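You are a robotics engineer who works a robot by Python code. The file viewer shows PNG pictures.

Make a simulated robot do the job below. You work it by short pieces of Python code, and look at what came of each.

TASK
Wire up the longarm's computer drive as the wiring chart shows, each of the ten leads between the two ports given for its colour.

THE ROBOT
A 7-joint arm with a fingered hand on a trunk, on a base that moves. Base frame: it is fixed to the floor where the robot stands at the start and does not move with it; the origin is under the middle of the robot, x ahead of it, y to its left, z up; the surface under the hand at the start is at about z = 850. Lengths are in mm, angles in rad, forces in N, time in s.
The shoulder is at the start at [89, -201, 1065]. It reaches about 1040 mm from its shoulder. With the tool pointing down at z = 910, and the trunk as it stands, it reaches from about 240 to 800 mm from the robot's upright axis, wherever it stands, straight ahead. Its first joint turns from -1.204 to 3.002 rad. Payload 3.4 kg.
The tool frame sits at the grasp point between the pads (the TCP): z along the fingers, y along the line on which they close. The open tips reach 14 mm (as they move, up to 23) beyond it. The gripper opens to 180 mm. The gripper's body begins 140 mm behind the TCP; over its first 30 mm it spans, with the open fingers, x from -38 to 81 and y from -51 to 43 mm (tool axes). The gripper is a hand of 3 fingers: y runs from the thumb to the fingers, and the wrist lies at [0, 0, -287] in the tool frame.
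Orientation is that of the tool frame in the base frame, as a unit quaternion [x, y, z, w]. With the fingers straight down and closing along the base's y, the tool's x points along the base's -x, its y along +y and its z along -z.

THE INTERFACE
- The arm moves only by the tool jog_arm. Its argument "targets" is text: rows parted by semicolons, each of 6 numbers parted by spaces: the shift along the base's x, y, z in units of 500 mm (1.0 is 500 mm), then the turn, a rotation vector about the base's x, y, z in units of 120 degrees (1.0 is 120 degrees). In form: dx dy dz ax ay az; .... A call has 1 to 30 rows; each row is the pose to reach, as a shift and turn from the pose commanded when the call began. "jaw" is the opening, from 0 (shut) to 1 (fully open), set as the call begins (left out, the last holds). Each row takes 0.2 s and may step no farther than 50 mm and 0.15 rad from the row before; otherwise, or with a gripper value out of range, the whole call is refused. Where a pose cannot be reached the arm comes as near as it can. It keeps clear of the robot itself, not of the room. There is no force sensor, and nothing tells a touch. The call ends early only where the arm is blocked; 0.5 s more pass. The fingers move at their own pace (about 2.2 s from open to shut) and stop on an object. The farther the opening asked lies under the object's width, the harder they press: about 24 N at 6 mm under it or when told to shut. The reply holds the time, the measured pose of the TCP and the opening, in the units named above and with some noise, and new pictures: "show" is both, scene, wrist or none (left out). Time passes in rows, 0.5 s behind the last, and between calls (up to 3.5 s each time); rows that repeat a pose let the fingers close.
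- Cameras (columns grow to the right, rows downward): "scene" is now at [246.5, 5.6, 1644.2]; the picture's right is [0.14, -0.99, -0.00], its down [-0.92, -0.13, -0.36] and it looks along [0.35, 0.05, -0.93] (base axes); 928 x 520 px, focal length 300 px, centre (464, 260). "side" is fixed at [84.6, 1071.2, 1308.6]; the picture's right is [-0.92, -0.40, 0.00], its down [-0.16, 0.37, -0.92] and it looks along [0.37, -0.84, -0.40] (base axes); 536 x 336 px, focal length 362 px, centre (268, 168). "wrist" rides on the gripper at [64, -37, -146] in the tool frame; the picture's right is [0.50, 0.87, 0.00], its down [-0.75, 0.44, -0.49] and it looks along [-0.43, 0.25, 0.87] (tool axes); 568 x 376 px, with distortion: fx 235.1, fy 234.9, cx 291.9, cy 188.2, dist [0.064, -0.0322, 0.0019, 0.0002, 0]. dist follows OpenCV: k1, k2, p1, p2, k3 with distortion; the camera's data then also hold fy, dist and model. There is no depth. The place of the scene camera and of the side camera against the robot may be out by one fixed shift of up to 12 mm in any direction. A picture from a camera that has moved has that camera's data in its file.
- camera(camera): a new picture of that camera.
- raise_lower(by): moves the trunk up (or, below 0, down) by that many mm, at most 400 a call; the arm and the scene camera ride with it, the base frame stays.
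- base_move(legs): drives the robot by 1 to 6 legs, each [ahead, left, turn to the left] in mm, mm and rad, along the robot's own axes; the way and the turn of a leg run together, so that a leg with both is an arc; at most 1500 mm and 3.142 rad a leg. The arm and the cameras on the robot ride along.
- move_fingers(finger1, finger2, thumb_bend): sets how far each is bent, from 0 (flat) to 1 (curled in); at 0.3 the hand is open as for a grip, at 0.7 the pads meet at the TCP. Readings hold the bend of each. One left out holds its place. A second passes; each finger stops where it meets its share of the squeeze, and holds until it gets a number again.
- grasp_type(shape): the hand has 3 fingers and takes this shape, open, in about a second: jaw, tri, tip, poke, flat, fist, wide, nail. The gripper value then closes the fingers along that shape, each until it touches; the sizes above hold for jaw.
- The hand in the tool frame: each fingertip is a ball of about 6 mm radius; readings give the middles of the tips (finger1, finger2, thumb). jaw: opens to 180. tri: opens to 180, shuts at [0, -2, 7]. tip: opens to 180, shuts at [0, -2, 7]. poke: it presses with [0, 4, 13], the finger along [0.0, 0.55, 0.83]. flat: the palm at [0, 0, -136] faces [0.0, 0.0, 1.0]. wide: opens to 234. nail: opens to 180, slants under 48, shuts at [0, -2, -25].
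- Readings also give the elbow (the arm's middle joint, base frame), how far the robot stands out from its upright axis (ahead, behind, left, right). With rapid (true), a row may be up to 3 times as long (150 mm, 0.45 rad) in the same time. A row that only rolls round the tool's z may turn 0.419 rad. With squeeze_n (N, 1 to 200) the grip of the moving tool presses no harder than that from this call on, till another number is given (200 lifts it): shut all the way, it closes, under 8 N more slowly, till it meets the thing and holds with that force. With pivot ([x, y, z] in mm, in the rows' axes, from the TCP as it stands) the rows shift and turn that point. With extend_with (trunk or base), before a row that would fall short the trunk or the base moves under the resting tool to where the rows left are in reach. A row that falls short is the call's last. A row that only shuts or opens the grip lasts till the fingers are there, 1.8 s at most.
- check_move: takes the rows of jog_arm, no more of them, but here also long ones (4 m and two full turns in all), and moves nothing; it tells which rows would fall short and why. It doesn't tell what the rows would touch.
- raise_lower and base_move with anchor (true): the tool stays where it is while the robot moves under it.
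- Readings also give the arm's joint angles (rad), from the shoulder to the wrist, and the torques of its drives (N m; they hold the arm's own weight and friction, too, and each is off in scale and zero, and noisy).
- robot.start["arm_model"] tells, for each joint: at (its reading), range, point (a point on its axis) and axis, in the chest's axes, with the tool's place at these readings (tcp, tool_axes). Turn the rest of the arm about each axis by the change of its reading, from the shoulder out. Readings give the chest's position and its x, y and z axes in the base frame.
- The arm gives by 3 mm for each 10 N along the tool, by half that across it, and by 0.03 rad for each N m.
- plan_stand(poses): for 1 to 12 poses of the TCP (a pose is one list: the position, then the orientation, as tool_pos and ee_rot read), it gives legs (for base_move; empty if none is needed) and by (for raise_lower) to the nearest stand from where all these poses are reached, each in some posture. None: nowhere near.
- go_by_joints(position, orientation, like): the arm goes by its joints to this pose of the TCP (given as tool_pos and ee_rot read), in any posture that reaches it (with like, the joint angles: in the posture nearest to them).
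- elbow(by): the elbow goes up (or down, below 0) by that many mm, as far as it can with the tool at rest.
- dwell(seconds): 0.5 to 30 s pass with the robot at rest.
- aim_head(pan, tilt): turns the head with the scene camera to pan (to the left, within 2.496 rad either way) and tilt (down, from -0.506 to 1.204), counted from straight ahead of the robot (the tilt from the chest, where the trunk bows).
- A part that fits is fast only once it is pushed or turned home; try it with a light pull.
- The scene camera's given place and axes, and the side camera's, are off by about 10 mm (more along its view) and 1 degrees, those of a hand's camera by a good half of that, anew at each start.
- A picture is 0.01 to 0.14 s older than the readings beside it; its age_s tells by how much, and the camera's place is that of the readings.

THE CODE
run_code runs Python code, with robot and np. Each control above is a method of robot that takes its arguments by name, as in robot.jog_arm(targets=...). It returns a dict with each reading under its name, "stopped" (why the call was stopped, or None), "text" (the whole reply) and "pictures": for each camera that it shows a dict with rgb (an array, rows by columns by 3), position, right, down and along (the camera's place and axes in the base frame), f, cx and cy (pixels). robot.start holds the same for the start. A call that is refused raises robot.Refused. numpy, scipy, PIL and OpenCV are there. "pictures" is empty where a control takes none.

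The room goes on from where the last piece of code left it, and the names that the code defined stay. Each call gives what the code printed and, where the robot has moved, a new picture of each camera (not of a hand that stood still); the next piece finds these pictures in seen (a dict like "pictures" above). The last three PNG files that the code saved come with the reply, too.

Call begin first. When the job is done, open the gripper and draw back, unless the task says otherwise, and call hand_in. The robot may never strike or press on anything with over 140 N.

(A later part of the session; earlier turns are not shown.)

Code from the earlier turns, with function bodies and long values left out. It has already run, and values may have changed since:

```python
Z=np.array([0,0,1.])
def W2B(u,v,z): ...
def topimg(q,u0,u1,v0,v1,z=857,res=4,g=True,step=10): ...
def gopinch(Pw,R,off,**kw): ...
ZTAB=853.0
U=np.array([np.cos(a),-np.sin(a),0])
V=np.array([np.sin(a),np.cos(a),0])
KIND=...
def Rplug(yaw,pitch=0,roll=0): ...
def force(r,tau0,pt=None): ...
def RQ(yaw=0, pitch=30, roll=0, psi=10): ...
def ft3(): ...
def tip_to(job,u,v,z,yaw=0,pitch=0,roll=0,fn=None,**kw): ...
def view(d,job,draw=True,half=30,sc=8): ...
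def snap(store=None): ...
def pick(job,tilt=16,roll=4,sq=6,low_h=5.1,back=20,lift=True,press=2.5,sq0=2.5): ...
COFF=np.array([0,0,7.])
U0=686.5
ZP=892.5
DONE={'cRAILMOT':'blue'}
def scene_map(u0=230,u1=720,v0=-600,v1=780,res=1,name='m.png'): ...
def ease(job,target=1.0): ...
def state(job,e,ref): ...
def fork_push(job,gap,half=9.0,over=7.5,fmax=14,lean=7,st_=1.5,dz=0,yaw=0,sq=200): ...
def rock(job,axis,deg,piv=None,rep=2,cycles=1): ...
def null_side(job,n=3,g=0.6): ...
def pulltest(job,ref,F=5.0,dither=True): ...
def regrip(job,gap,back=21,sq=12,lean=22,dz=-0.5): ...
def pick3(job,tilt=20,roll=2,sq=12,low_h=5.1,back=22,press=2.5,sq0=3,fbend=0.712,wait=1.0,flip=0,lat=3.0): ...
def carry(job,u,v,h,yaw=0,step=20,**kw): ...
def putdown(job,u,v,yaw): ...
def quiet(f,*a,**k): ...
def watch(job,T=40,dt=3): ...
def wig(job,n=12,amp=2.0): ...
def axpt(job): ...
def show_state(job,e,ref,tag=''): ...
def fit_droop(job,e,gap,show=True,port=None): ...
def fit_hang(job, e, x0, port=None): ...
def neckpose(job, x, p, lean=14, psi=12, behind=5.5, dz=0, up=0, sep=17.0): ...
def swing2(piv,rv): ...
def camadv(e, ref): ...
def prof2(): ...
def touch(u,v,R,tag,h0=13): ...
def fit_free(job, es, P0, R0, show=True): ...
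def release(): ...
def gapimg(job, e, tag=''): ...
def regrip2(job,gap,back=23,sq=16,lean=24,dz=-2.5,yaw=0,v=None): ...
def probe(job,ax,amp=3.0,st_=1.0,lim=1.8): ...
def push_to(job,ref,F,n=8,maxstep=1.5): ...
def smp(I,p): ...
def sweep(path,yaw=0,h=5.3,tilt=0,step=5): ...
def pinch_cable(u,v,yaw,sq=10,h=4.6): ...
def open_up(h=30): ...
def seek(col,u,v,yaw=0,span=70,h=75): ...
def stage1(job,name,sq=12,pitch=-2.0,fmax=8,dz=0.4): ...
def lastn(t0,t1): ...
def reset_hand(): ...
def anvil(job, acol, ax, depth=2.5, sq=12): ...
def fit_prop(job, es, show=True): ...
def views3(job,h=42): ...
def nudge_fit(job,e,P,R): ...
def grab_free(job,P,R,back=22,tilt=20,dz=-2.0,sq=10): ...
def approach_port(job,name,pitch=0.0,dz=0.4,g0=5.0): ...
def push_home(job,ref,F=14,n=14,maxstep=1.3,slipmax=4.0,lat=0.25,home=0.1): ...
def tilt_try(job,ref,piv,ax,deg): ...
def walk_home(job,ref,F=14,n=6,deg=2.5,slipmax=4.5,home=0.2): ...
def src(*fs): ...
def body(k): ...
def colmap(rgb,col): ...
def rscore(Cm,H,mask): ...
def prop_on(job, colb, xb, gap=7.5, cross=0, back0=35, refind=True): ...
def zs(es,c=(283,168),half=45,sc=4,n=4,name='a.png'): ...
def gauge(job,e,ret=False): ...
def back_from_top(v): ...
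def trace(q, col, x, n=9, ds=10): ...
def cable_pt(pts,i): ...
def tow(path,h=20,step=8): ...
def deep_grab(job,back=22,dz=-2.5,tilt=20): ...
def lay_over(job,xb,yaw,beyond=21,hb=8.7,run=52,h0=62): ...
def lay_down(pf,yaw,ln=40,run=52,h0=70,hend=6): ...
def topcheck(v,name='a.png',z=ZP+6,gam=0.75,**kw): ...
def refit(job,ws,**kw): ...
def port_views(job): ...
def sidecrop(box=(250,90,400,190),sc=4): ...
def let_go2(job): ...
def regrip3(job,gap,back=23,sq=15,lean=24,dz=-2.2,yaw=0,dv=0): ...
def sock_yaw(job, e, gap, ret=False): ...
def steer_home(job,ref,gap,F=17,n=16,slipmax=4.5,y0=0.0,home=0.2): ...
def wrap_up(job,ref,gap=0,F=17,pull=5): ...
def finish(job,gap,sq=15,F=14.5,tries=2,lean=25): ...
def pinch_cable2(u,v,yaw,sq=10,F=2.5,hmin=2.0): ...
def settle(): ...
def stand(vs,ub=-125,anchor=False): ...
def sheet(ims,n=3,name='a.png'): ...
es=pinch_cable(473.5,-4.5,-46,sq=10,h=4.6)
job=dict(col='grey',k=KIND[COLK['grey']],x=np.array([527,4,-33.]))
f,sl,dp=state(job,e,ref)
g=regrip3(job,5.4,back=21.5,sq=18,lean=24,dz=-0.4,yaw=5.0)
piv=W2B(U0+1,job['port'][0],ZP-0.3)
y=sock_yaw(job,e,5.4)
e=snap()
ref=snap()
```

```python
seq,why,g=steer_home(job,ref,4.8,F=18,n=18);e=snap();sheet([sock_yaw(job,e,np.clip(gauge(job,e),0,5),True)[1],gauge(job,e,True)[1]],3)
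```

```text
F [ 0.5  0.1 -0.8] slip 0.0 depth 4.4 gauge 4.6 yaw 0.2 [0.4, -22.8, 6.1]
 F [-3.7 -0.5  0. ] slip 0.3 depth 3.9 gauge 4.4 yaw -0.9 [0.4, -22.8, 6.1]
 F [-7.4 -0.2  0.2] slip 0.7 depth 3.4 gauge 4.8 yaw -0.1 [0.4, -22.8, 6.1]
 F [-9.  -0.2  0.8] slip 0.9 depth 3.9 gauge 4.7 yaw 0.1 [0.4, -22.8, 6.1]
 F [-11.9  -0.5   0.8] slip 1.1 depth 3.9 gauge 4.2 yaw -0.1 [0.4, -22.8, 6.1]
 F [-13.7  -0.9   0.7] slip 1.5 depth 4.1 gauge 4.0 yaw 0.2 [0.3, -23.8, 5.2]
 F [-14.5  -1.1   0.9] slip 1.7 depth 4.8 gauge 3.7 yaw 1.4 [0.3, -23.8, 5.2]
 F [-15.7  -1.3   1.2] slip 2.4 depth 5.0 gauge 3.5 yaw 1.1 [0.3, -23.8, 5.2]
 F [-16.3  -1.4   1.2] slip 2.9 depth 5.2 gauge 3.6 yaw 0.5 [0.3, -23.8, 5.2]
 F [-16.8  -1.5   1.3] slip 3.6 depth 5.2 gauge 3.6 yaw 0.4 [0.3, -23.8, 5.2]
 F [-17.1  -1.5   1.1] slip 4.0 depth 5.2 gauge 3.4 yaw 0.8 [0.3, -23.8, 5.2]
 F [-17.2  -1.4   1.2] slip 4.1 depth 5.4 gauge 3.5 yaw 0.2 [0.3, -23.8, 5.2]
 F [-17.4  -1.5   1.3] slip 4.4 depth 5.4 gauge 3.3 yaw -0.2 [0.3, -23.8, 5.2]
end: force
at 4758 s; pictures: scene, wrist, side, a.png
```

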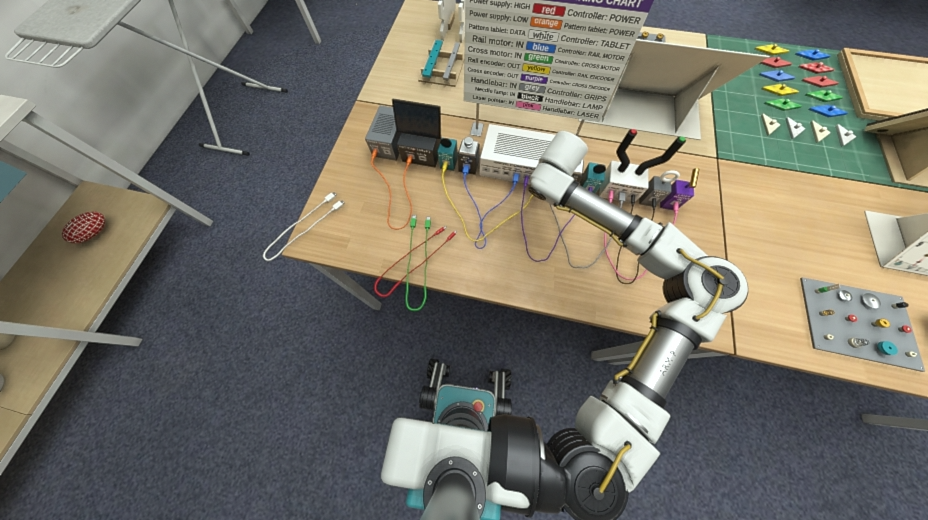

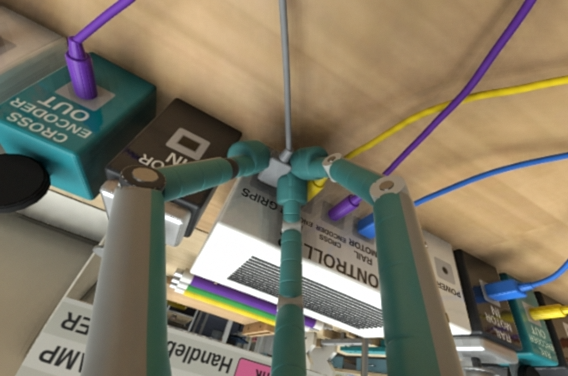

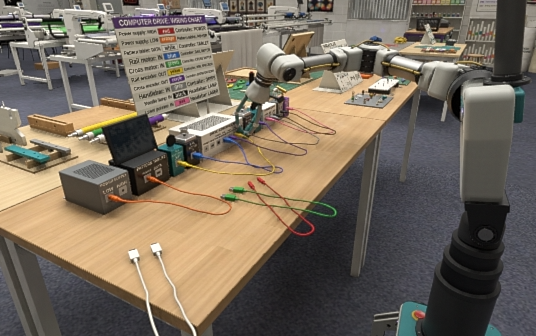

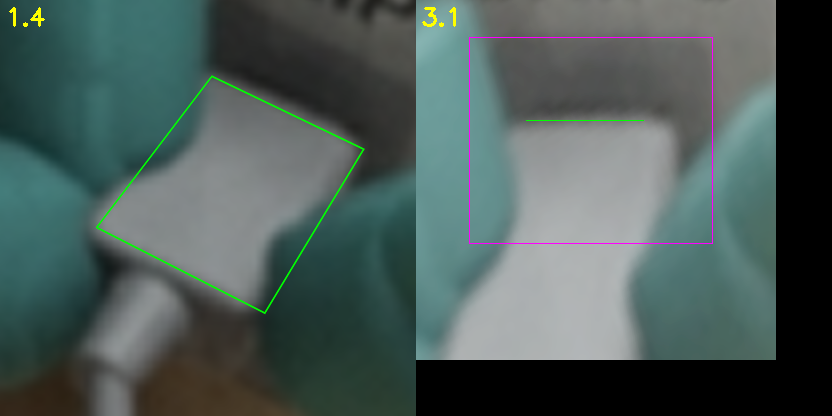

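```python
piv=W2B(U0,job['port'][0],ZP-0.3)
for ax,dg in((Z,2.5),(V,2.5),(U,2.5)):
    e=rock(job,ax,dg,piv);f,sl,dp=state(job,e,ref);g=gauge(job,e);print(np.round(f,1),'slip %.1f depth %.1f gauge %.1f'%(sl,dp,g),ft3())
    if g<1 or sl>6: break
sheet([sock_yaw(job,e,np.clip(g,0,5),True)[1],gauge(job,e,True)[1]],3);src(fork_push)
```

```text
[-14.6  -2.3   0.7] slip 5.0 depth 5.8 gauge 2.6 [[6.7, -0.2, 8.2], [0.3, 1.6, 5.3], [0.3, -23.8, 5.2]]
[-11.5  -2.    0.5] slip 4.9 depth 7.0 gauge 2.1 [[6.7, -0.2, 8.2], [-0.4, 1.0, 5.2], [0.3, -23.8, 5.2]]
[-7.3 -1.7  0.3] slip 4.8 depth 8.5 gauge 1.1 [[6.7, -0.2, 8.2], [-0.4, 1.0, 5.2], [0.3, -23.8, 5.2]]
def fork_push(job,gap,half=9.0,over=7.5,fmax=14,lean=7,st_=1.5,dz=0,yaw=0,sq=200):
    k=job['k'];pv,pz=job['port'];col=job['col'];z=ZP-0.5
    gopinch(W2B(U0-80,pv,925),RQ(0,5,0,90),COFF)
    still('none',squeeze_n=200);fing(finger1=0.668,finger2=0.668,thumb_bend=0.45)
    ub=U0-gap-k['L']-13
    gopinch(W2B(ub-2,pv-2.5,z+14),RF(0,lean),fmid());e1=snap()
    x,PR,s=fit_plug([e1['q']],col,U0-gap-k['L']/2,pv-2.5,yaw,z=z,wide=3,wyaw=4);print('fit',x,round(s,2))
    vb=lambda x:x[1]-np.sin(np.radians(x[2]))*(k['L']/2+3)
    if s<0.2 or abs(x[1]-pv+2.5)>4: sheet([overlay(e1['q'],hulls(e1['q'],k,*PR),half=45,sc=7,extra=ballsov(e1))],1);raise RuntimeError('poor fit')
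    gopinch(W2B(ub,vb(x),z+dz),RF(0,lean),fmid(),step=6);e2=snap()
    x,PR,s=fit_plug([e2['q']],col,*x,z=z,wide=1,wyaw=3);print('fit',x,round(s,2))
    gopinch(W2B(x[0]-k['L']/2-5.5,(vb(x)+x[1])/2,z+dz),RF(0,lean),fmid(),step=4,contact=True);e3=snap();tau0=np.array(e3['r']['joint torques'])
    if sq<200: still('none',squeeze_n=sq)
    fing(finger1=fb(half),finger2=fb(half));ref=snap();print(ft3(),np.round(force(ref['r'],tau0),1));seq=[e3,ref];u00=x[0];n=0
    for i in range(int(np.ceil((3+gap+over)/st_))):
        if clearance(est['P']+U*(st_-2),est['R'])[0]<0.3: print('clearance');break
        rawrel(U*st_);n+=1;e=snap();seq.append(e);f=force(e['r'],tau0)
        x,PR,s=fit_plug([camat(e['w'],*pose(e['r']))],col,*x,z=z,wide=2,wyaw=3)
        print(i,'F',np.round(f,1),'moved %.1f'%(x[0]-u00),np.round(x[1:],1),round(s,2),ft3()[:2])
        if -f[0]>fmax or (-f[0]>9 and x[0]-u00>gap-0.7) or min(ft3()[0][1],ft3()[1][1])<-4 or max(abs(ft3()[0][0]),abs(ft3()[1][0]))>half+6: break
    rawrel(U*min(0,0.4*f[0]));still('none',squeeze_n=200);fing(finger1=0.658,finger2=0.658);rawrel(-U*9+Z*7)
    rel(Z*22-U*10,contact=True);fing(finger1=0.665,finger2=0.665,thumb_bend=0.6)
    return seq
at 4765 s; pictures: scene, wrist, side, a.png
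```

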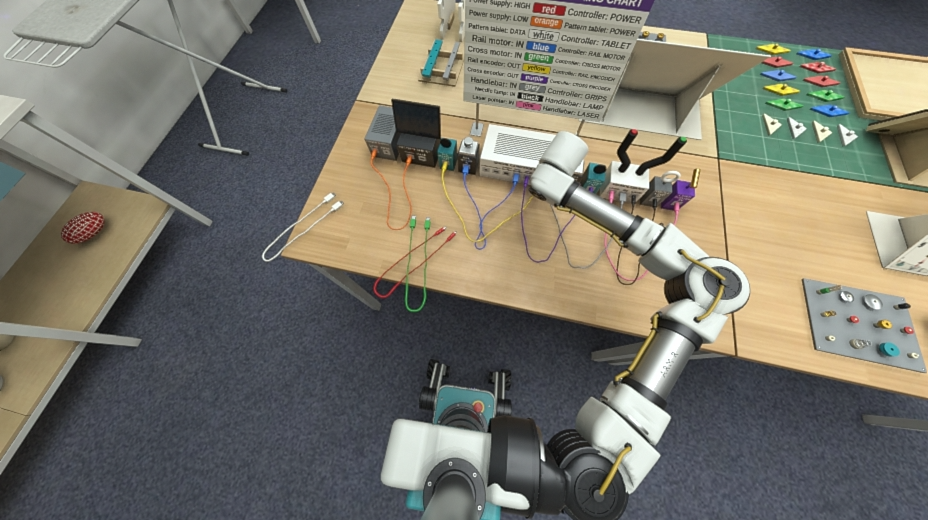

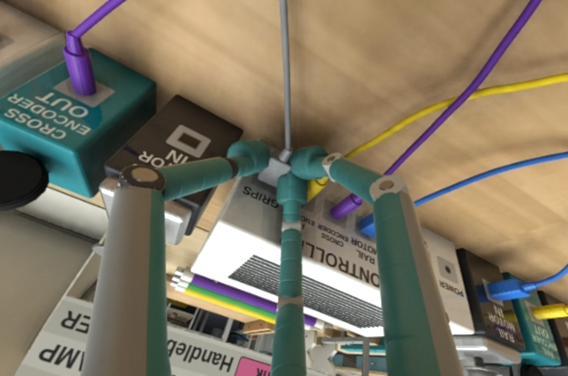

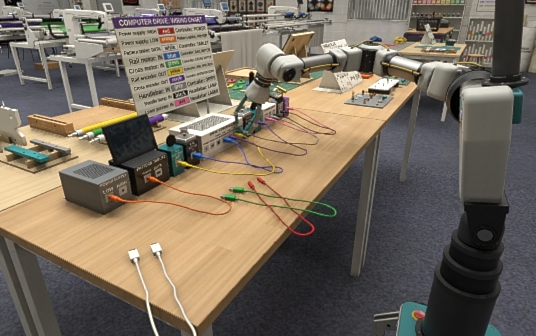

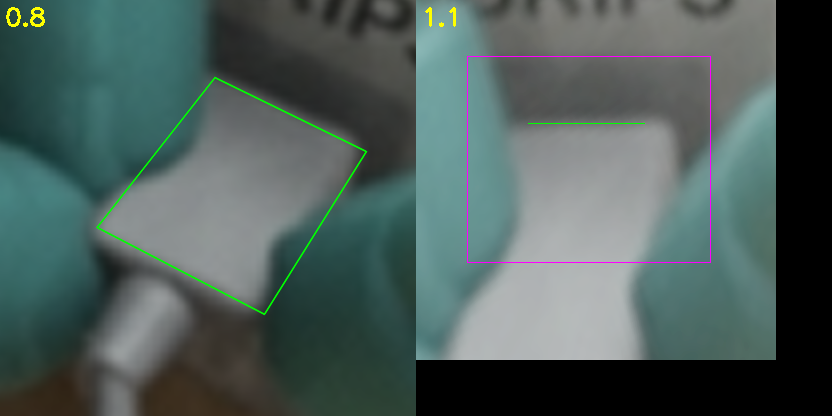

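```python
seq,why,g=steer_home(job,ref,1.1,F=15,n=7,slipmax=6.5,home=-5)
e=rock(job,U,2,piv);f,sl,dp=state(job,e,ref);g=gauge(job,e);print(np.round(f,1),'slip %.1f depth %.1f gauge %.1f'%(sl,dp,g),ft3());sheet([sock_yaw(job,e,np.clip(g,0,5),True)[1],gauge(job,e,True)[1]],3)
```

```text
F [-10.8  -1.7   1.1] slip 5.1 depth 8.3 gauge 1.1 yaw 1.5 [0.3, -23.8, 5.2]
 F [-13.6  -2.1   1.1] slip 5.2 depth 8.3 gauge 0.9 yaw 2.1 [0.3, -23.8, 5.2]
 F [-14.1  -3.3   0.9] slip 5.2 depth 8.2 gauge 0.8 yaw 1.1 [-0.1, -25.2, 5.5]
 F [-13.9  -3.3   1. ] slip 5.2 depth 8.7 gauge 0.8 yaw 1.0 [-0.1, -25.2, 5.5]
 F [-16.6  -3.9   1.6] slip 5.4 depth 8.1 gauge 0.4 yaw 2.2 [-0.1, -25.2, 5.5]
 F [-16.7  -5.    1.8] slip 5.4 depth 8.0 gauge 0.6 yaw 2.0 [-0.1, -25.2, 5.5]
 F [-16.1  -5.1   1.3] slip 5.4 depth 8.2 gauge 0.3 yaw 1.5 [-0.1, -25.2, 5.5]
end: steps
[-14.8  -4.2   0.9] slip 5.3 depth 8.8 gauge 0.0 [[7.2, -1.3, 8.8], [1.8, 0.5, 5.9], [-0.1, -25.2, 5.5]]
at 4772 s; pictures: scene, wrist, side, a.png
```

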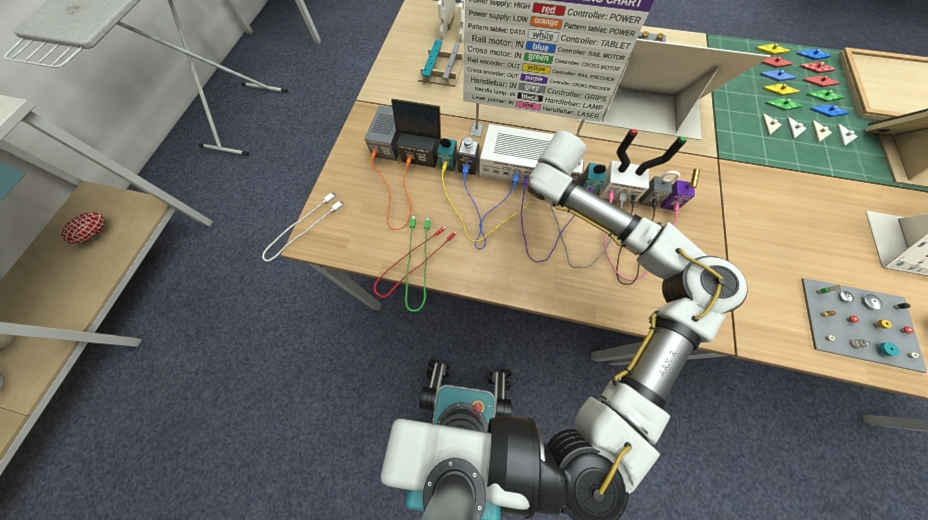

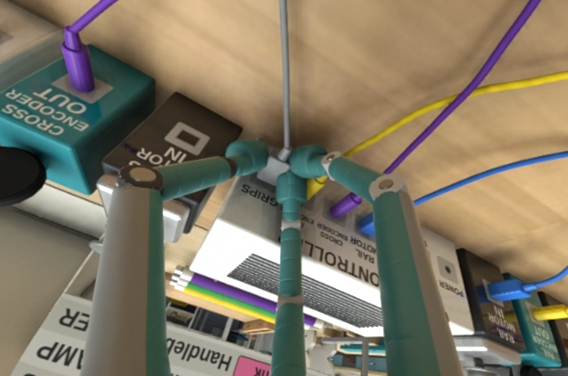

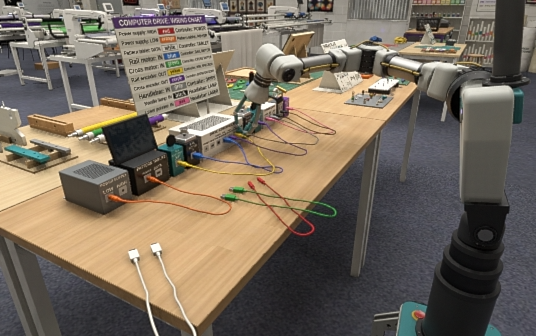

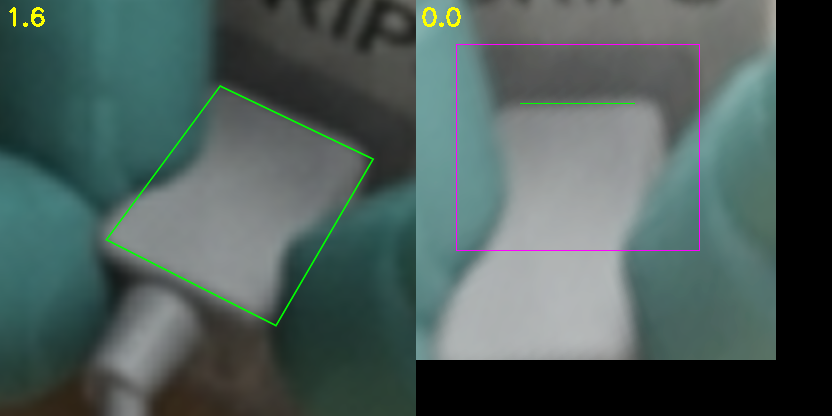

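```python
print(null_side(job));print(ease(job,0));print(null_side(job));e=pulltest(job,ref,5,dither=False);print('gauge after the pull %.1f'%gauge(job,e))
let_go2(job);DONE['GRIPS']='grey';im=topcheck(30,z=ZP+3,w=70,res=10)
```

```text
[-14.7  -0.7   0.7]
[-0.12 -0.48 -1.92]
[0.4 0.4 0.2]
pull (N, moved mm): [(1.4, -0.9), (4.3, -0.8)]
gauge after the pull 0.5
at 4794 s; pictures: scene, wrist, side, a.png
```

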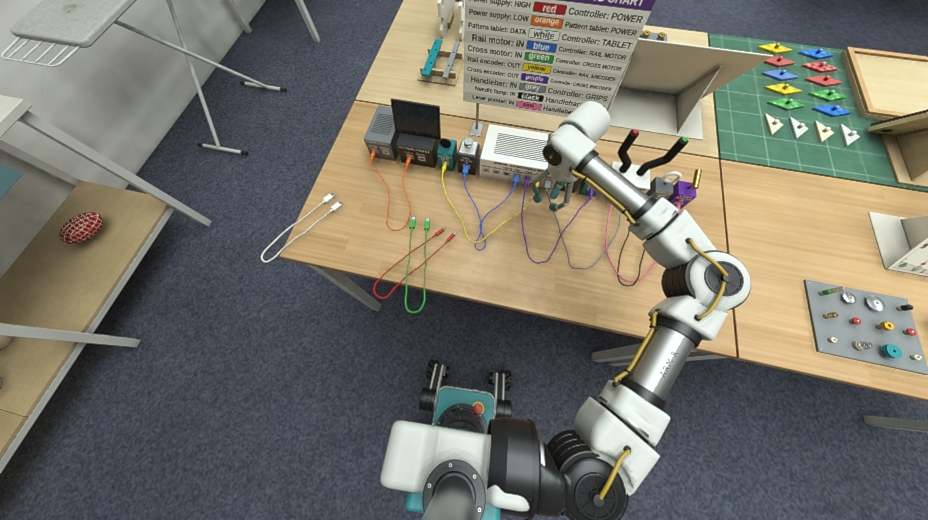

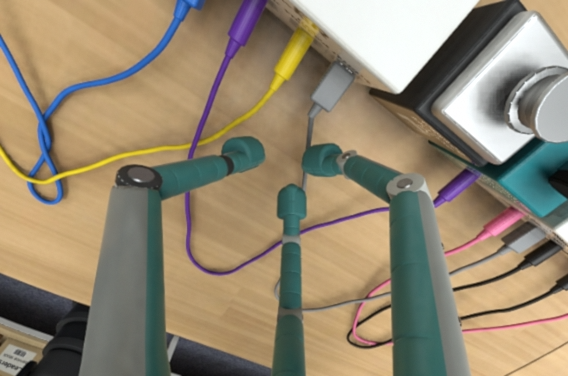

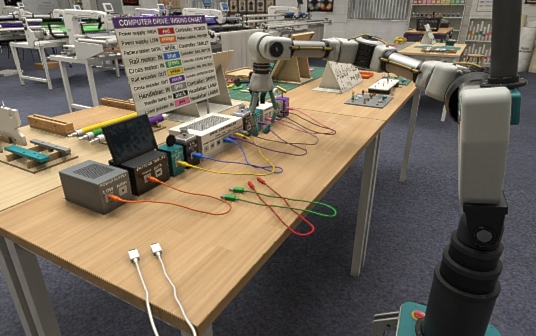

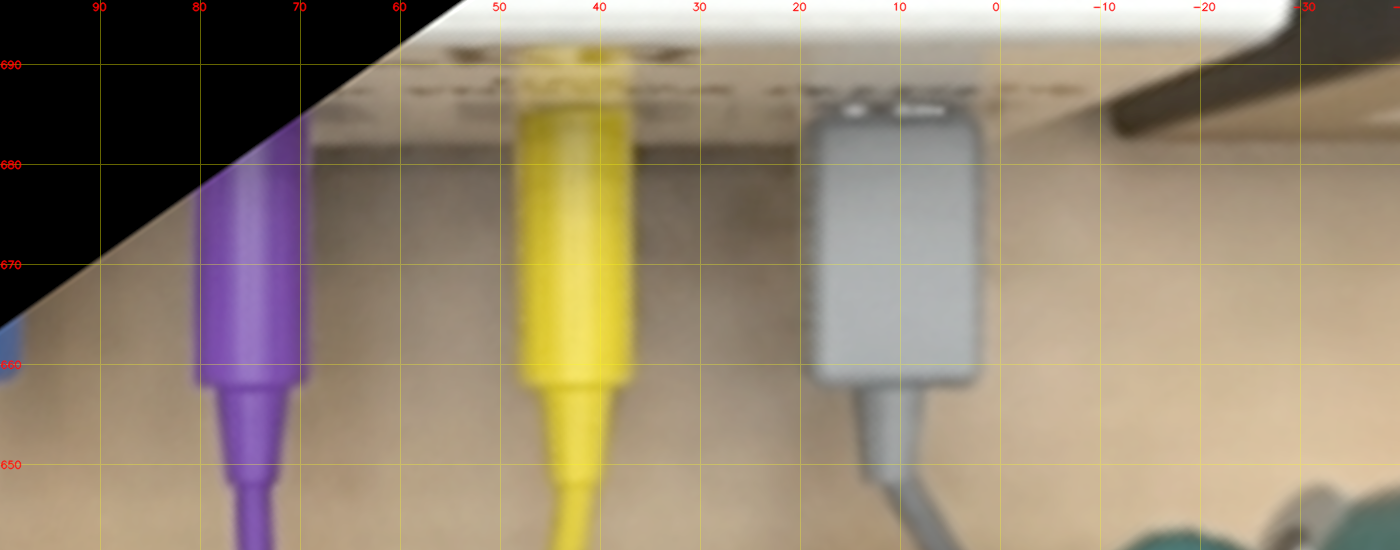

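```python
back_from_top(30);gopinch(W2B(520,60,ZTAB+110),RQ(0,8,0,0),COFF,step=30);stand(190)
job=seek('green',475,350,span=80,h=70);print(job,KIND['rj']);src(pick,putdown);scene_map(res=1.2)
```

```text
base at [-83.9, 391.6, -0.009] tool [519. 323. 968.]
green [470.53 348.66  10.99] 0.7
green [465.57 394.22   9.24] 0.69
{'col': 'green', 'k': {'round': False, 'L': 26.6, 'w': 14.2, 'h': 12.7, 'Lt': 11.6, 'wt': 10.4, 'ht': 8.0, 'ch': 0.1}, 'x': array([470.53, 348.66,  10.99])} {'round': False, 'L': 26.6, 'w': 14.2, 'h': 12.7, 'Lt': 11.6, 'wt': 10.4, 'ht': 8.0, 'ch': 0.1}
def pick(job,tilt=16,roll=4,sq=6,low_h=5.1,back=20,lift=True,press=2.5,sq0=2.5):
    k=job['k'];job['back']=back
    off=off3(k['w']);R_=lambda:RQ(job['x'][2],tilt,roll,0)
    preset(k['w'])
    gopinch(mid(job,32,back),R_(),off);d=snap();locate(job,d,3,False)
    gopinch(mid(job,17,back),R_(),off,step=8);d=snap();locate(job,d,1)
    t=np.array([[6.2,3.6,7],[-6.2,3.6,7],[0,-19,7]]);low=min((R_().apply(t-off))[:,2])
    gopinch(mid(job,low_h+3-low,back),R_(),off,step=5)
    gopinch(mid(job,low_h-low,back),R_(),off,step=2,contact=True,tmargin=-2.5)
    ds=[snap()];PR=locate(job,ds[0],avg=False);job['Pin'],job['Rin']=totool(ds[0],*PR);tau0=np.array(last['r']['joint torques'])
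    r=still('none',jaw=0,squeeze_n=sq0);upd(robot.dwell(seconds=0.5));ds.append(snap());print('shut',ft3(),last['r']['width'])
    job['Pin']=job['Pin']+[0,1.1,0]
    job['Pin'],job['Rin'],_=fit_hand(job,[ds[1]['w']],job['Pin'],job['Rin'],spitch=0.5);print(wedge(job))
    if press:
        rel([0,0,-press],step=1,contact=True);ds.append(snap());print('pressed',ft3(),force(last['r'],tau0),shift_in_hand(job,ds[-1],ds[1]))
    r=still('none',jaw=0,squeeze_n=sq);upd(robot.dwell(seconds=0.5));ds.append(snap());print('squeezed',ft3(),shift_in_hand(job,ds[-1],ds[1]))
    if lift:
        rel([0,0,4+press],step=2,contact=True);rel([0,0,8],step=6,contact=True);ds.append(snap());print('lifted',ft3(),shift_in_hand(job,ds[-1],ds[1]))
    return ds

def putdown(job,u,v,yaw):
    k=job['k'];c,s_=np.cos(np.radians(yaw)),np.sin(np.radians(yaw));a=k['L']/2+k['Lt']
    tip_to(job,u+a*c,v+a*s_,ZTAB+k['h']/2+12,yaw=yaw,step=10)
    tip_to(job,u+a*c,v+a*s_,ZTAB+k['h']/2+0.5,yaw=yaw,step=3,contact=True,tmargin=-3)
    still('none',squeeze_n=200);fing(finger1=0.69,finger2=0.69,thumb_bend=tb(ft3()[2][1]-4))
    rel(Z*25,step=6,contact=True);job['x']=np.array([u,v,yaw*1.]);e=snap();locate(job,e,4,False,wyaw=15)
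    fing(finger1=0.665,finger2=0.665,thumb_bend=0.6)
at 4814 s; pictures: scene, wrist, side, b.png, m.png
```

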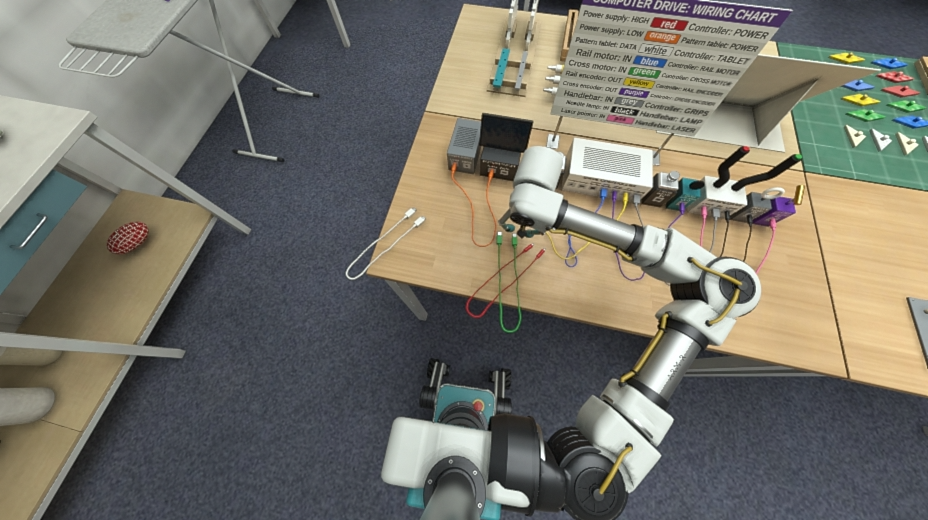

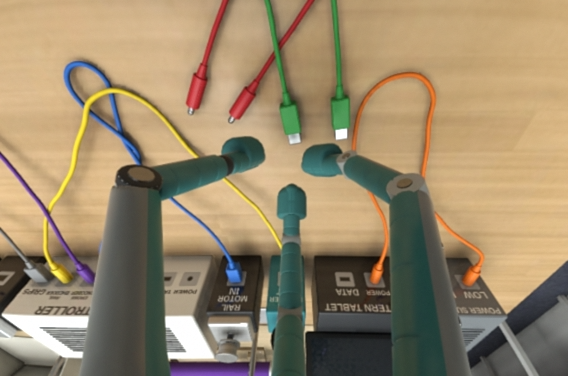

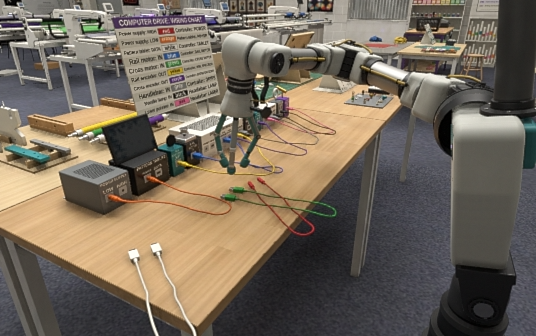

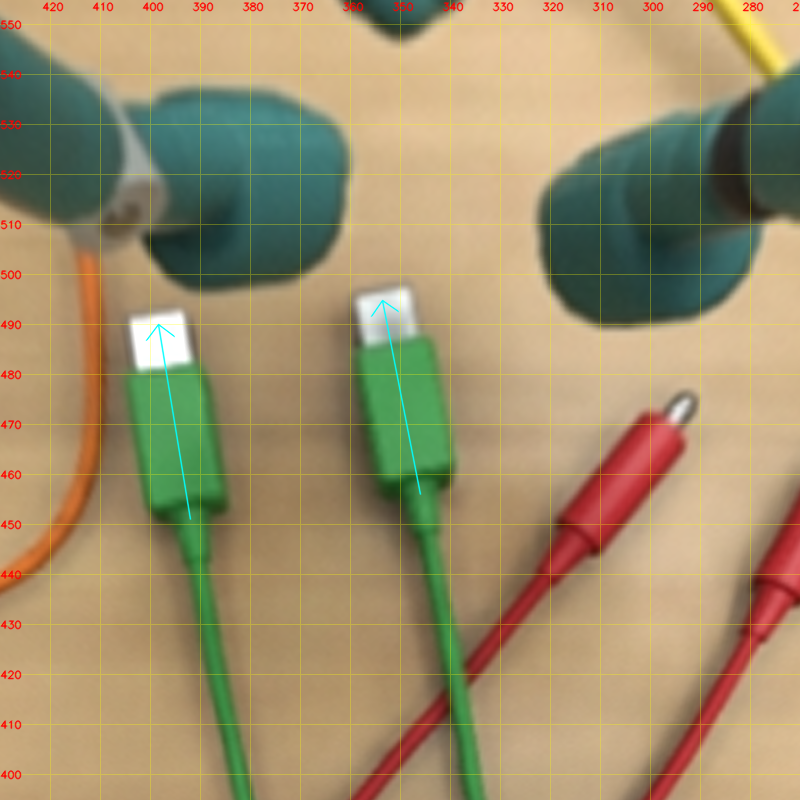

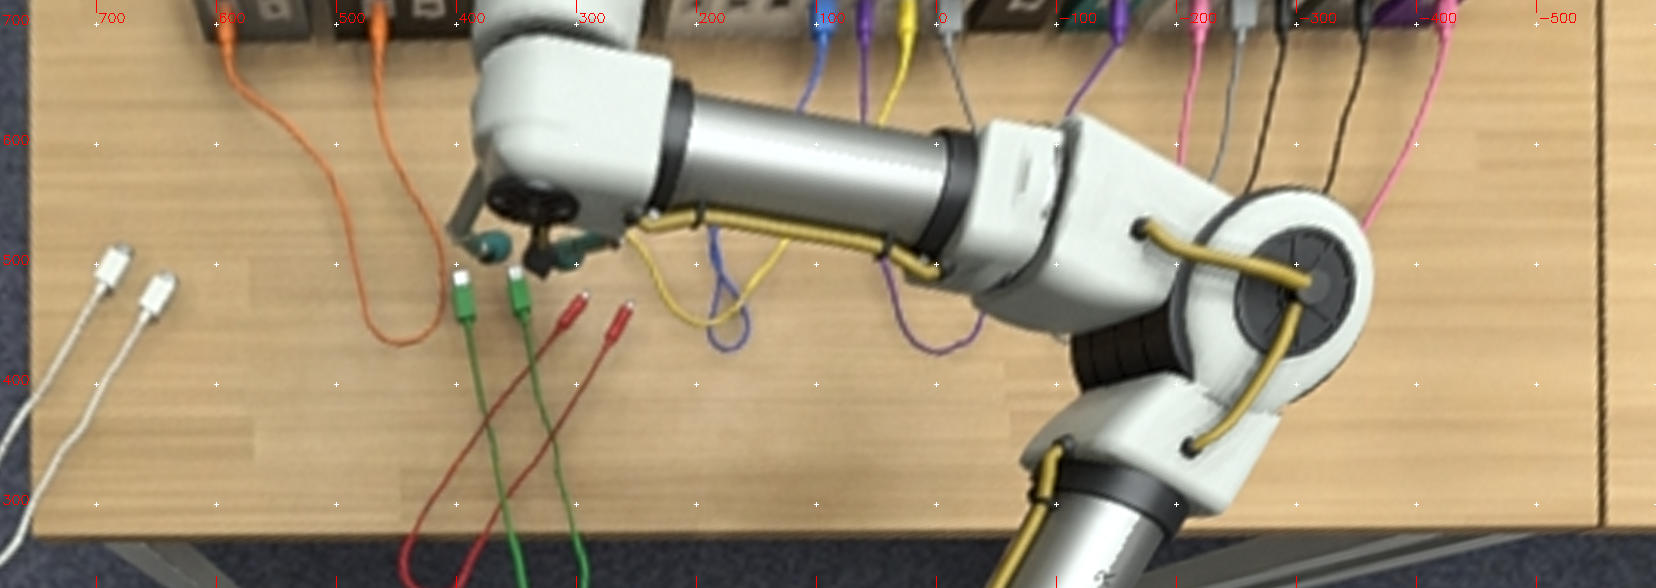

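```python
ds=pick3(job,tilt=20,roll=0,sq=18,back=20.5,press=1.0,sq0=3,low_h=5.1,fbend=0.708);job['ty']=ft3()[2][1];sheet([view(x,job) for x in (ds[0],ds[1],ds[-2],ds[-1])],4)
```

```text
preset [[5.9, 4.2, 8.2], [-5.8, 3.8, 8.1], [-0.1, -26.6, 7.4]]
fit [470.54 349.6   10.8 ] 0.56
fit [469.92 349.71  10.68] 0.54
fit [468.57 349.61  10.3 ] 0.56
shut [[4.9, 1.5, 7.2], [-5.0, 1.8, 7.7], [-0.6, -23.3, 6.5]] 16.1
hand fit: shift [-0.49  0.27  0.11] yaw,pitch,roll [ 0.52 -0.78  0.02] score 9.16 0.50
[[-23.8, 11.6, -2.0], [-14.3, 11.8, 1.1], [-18.9, -13.3, 0.6]]
pressed [[4.9, 1.5, 7.2], [-5.0, 1.8, 7.7], [-0.6, -23.3, 6.5]] [0.95 0.31 0.4 ] [0.01 0.02 1.  ]
squeezed [[4.3, 2.1, 6.7], [-3.1, 1.4, 7.0], [0.6, -21.5, 5.5]] [ 1.09 -0.11 -0.85] [1.01 1.03 0.98]
lifted [[4.3, 2.1, 6.7], [-3.1, 1.4, 7.0], [0.6, -21.5, 5.5]] [1.07 1.03 0.98]
hand fit: shift [0.68 0.98 0.04] yaw,pitch,roll [ 1.05 -0.41  0.21] score 9.23 0.44
in hand [-18.59  -8.72  13.54] [-0.93  0.02  0.36] tips on plug [[-23.6, 11.3, -1.9], [-16.6, 10.4, 0.5], [-21.1, -12.4, 0.6]]
at 4828 s; pictures: scene, wrist, side, a.png
```

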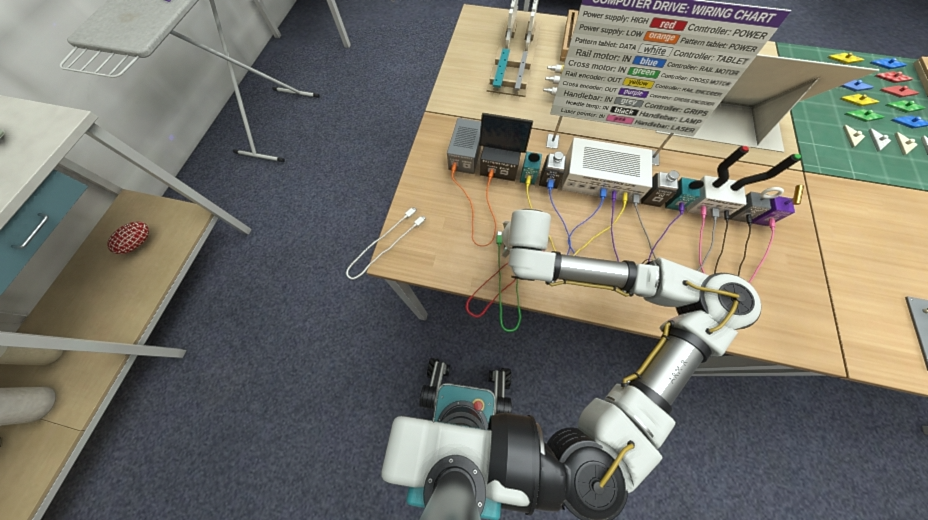

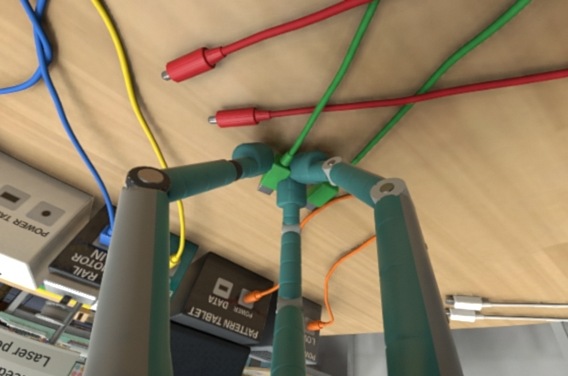

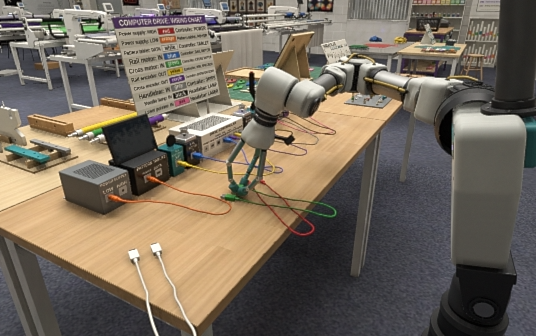

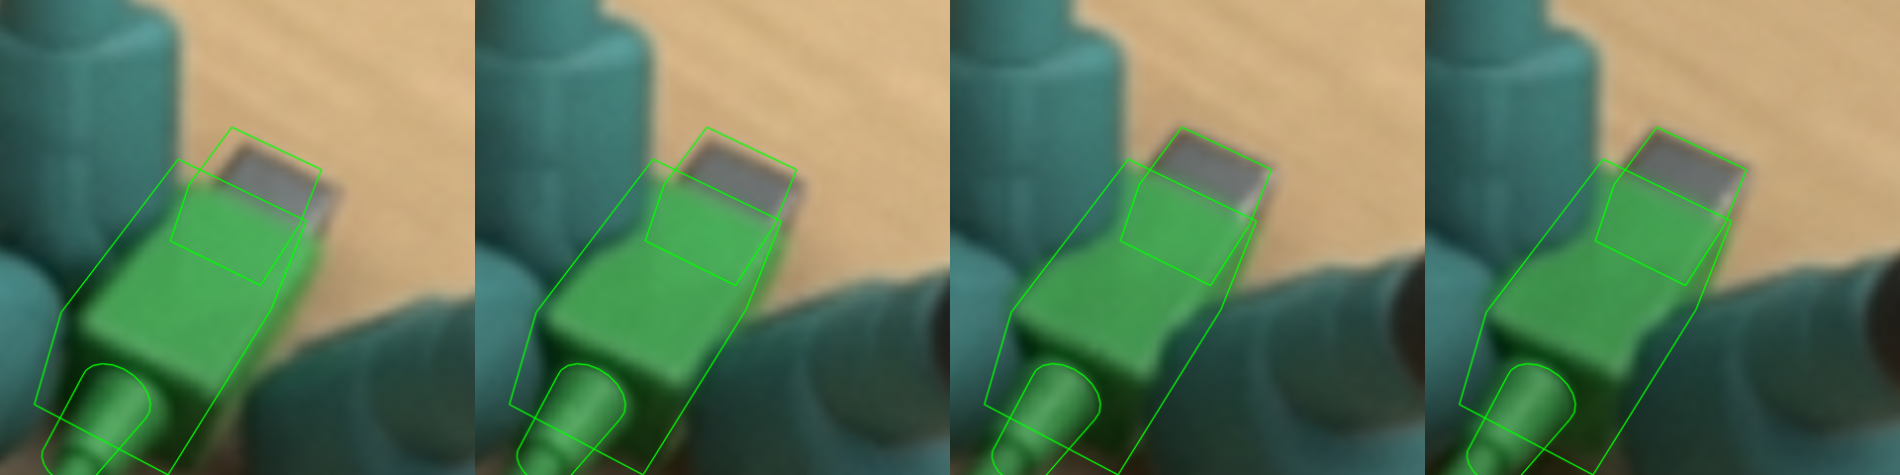

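```python
e=carry(job,500,354,70,yaw=10,step=10)
tip_to(job,495,352,ZTAB+75,yaw=10,pitch=-15,step=10);e2=snap()
sheet([topimg(x['q'],260,500,240,460,z=856,res=4,step=20) for x in (e,e2)],2);scene_map(u0=180,u1=520,v0=200,v1=520,res=3)
```

```text
at [500. 354. 923.] held 0.49 [0.02 1.08 0.93]
at 4833 s; pictures: scene, wrist, side, a.png, m.png
```

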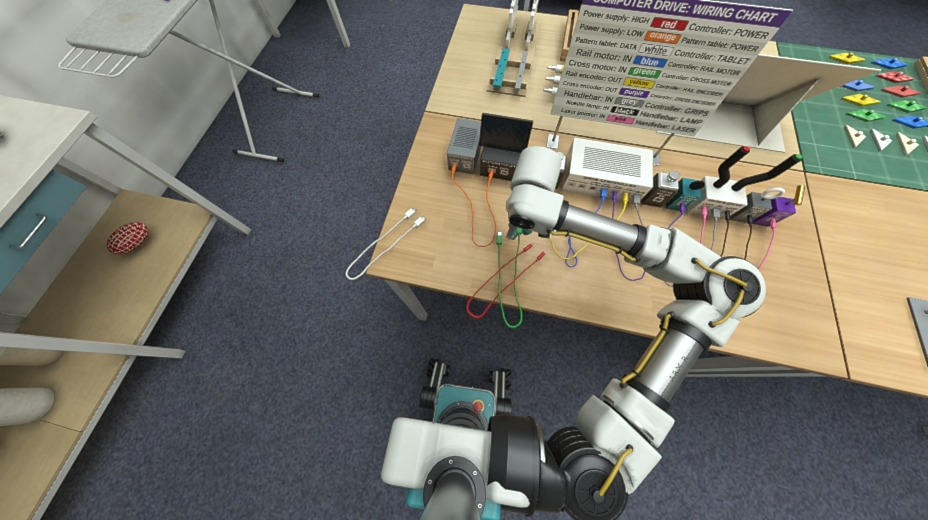

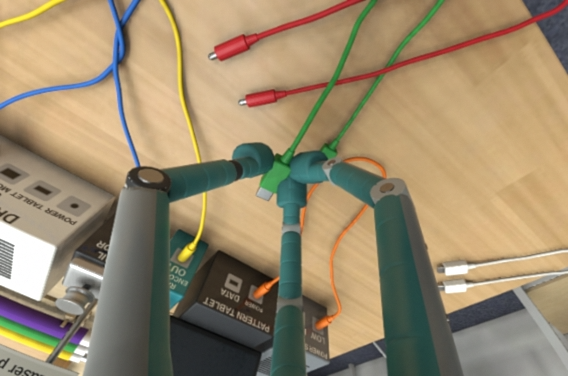

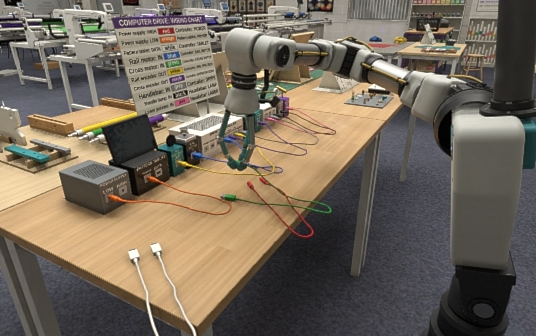

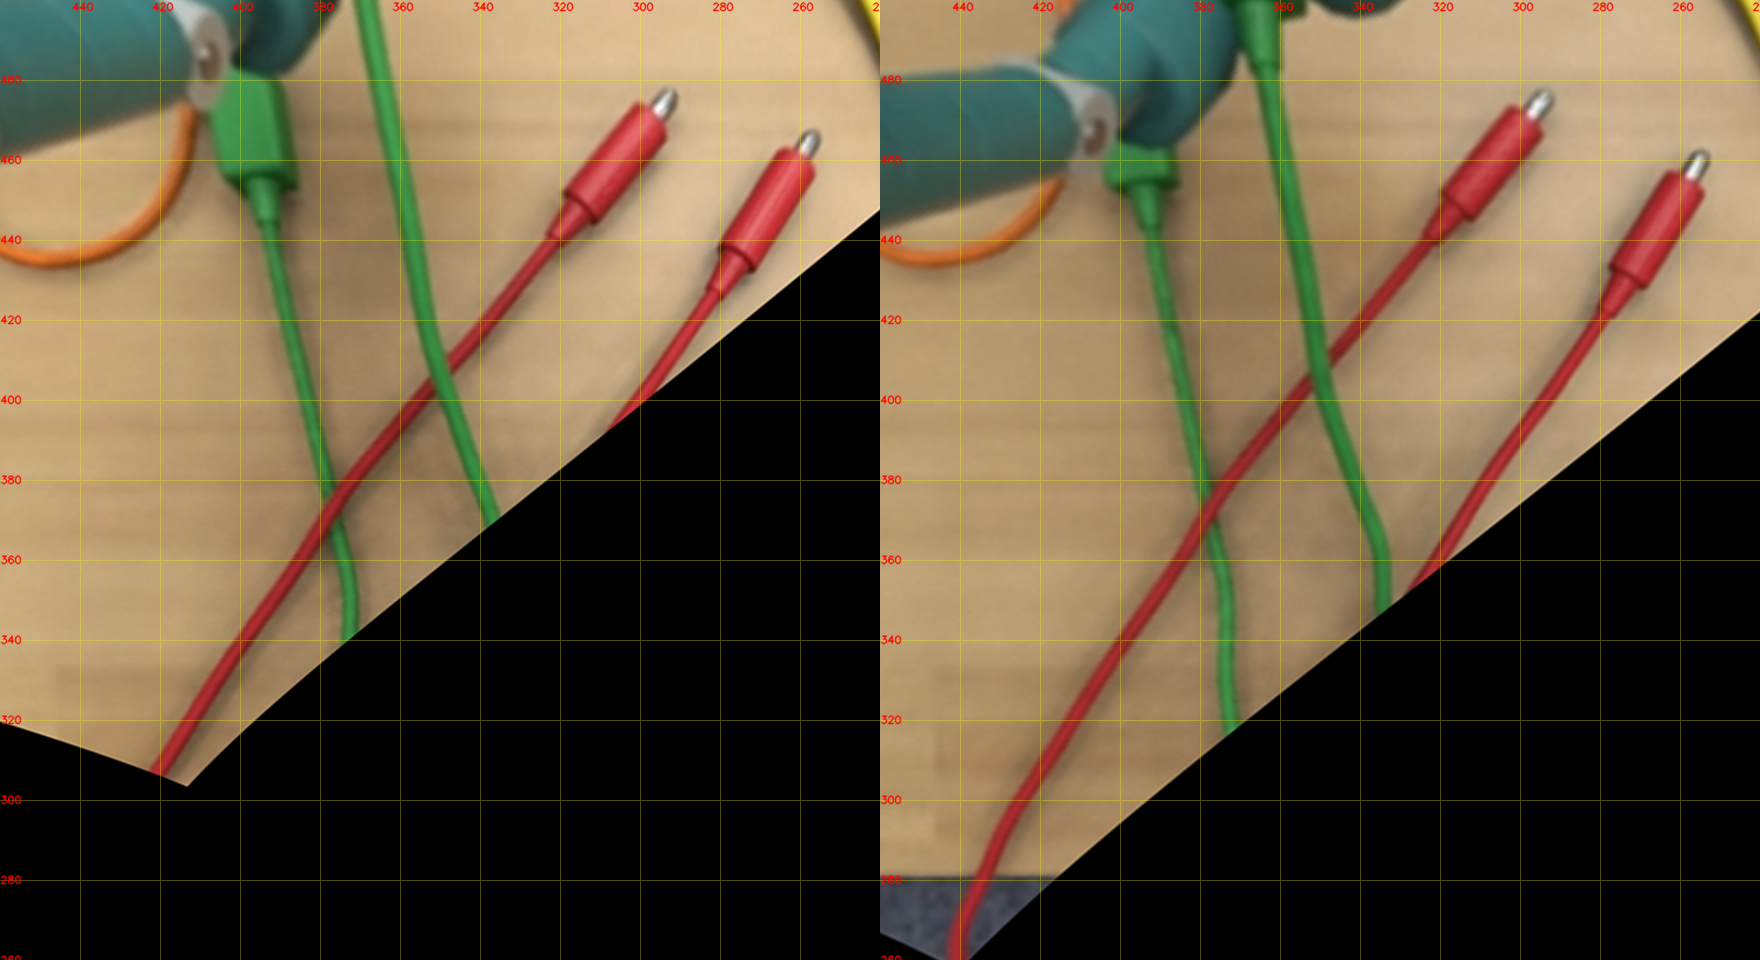

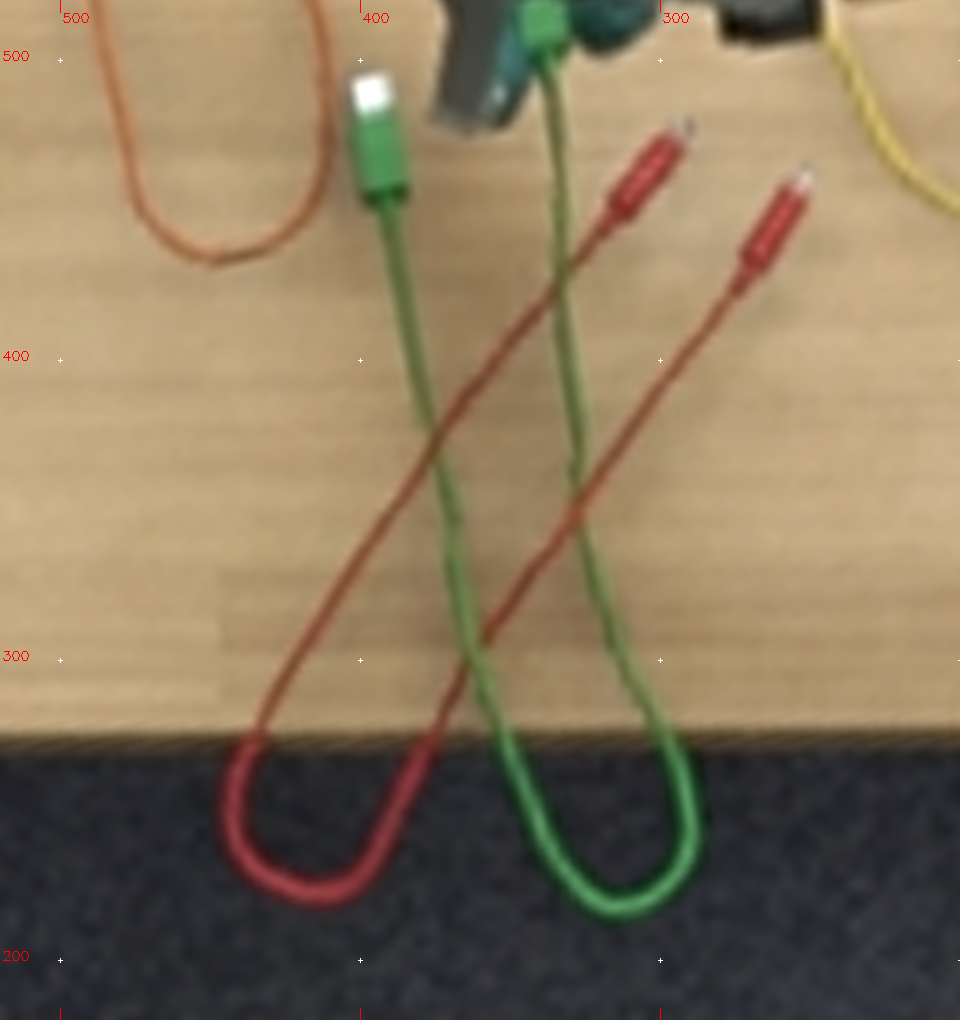

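```python
es=[]
for u,v,h,y in((545,345,45,5),(572,315,32,0),(568,265,30,-10),(555,215,28,-20)):
    es.append(carry(job,u,v,h,yaw=y,step=7,pitch=-8))
sheet([topimg(x['q'],300,560,170,430,z=857,res=2.4,step=20) for x in es[1:]],3);scene_map(u0=180,u1=620,v0=60,v1=520,res=2)
```

```text
at [545. 345. 898.] held 0.40 [-0.5   1.01  0.86]
at [572. 315. 885.] held 0.37 [ 0.9  -1.68  0.91]
at [568. 265. 883.] held 0.36 [ 0.96 -1.63  0.91]
at [555. 215. 881.] held 0.34 [ 1.04 -1.55  0.9 ]
at 4842 s; pictures: scene, wrist, side, a.png, m.png
```

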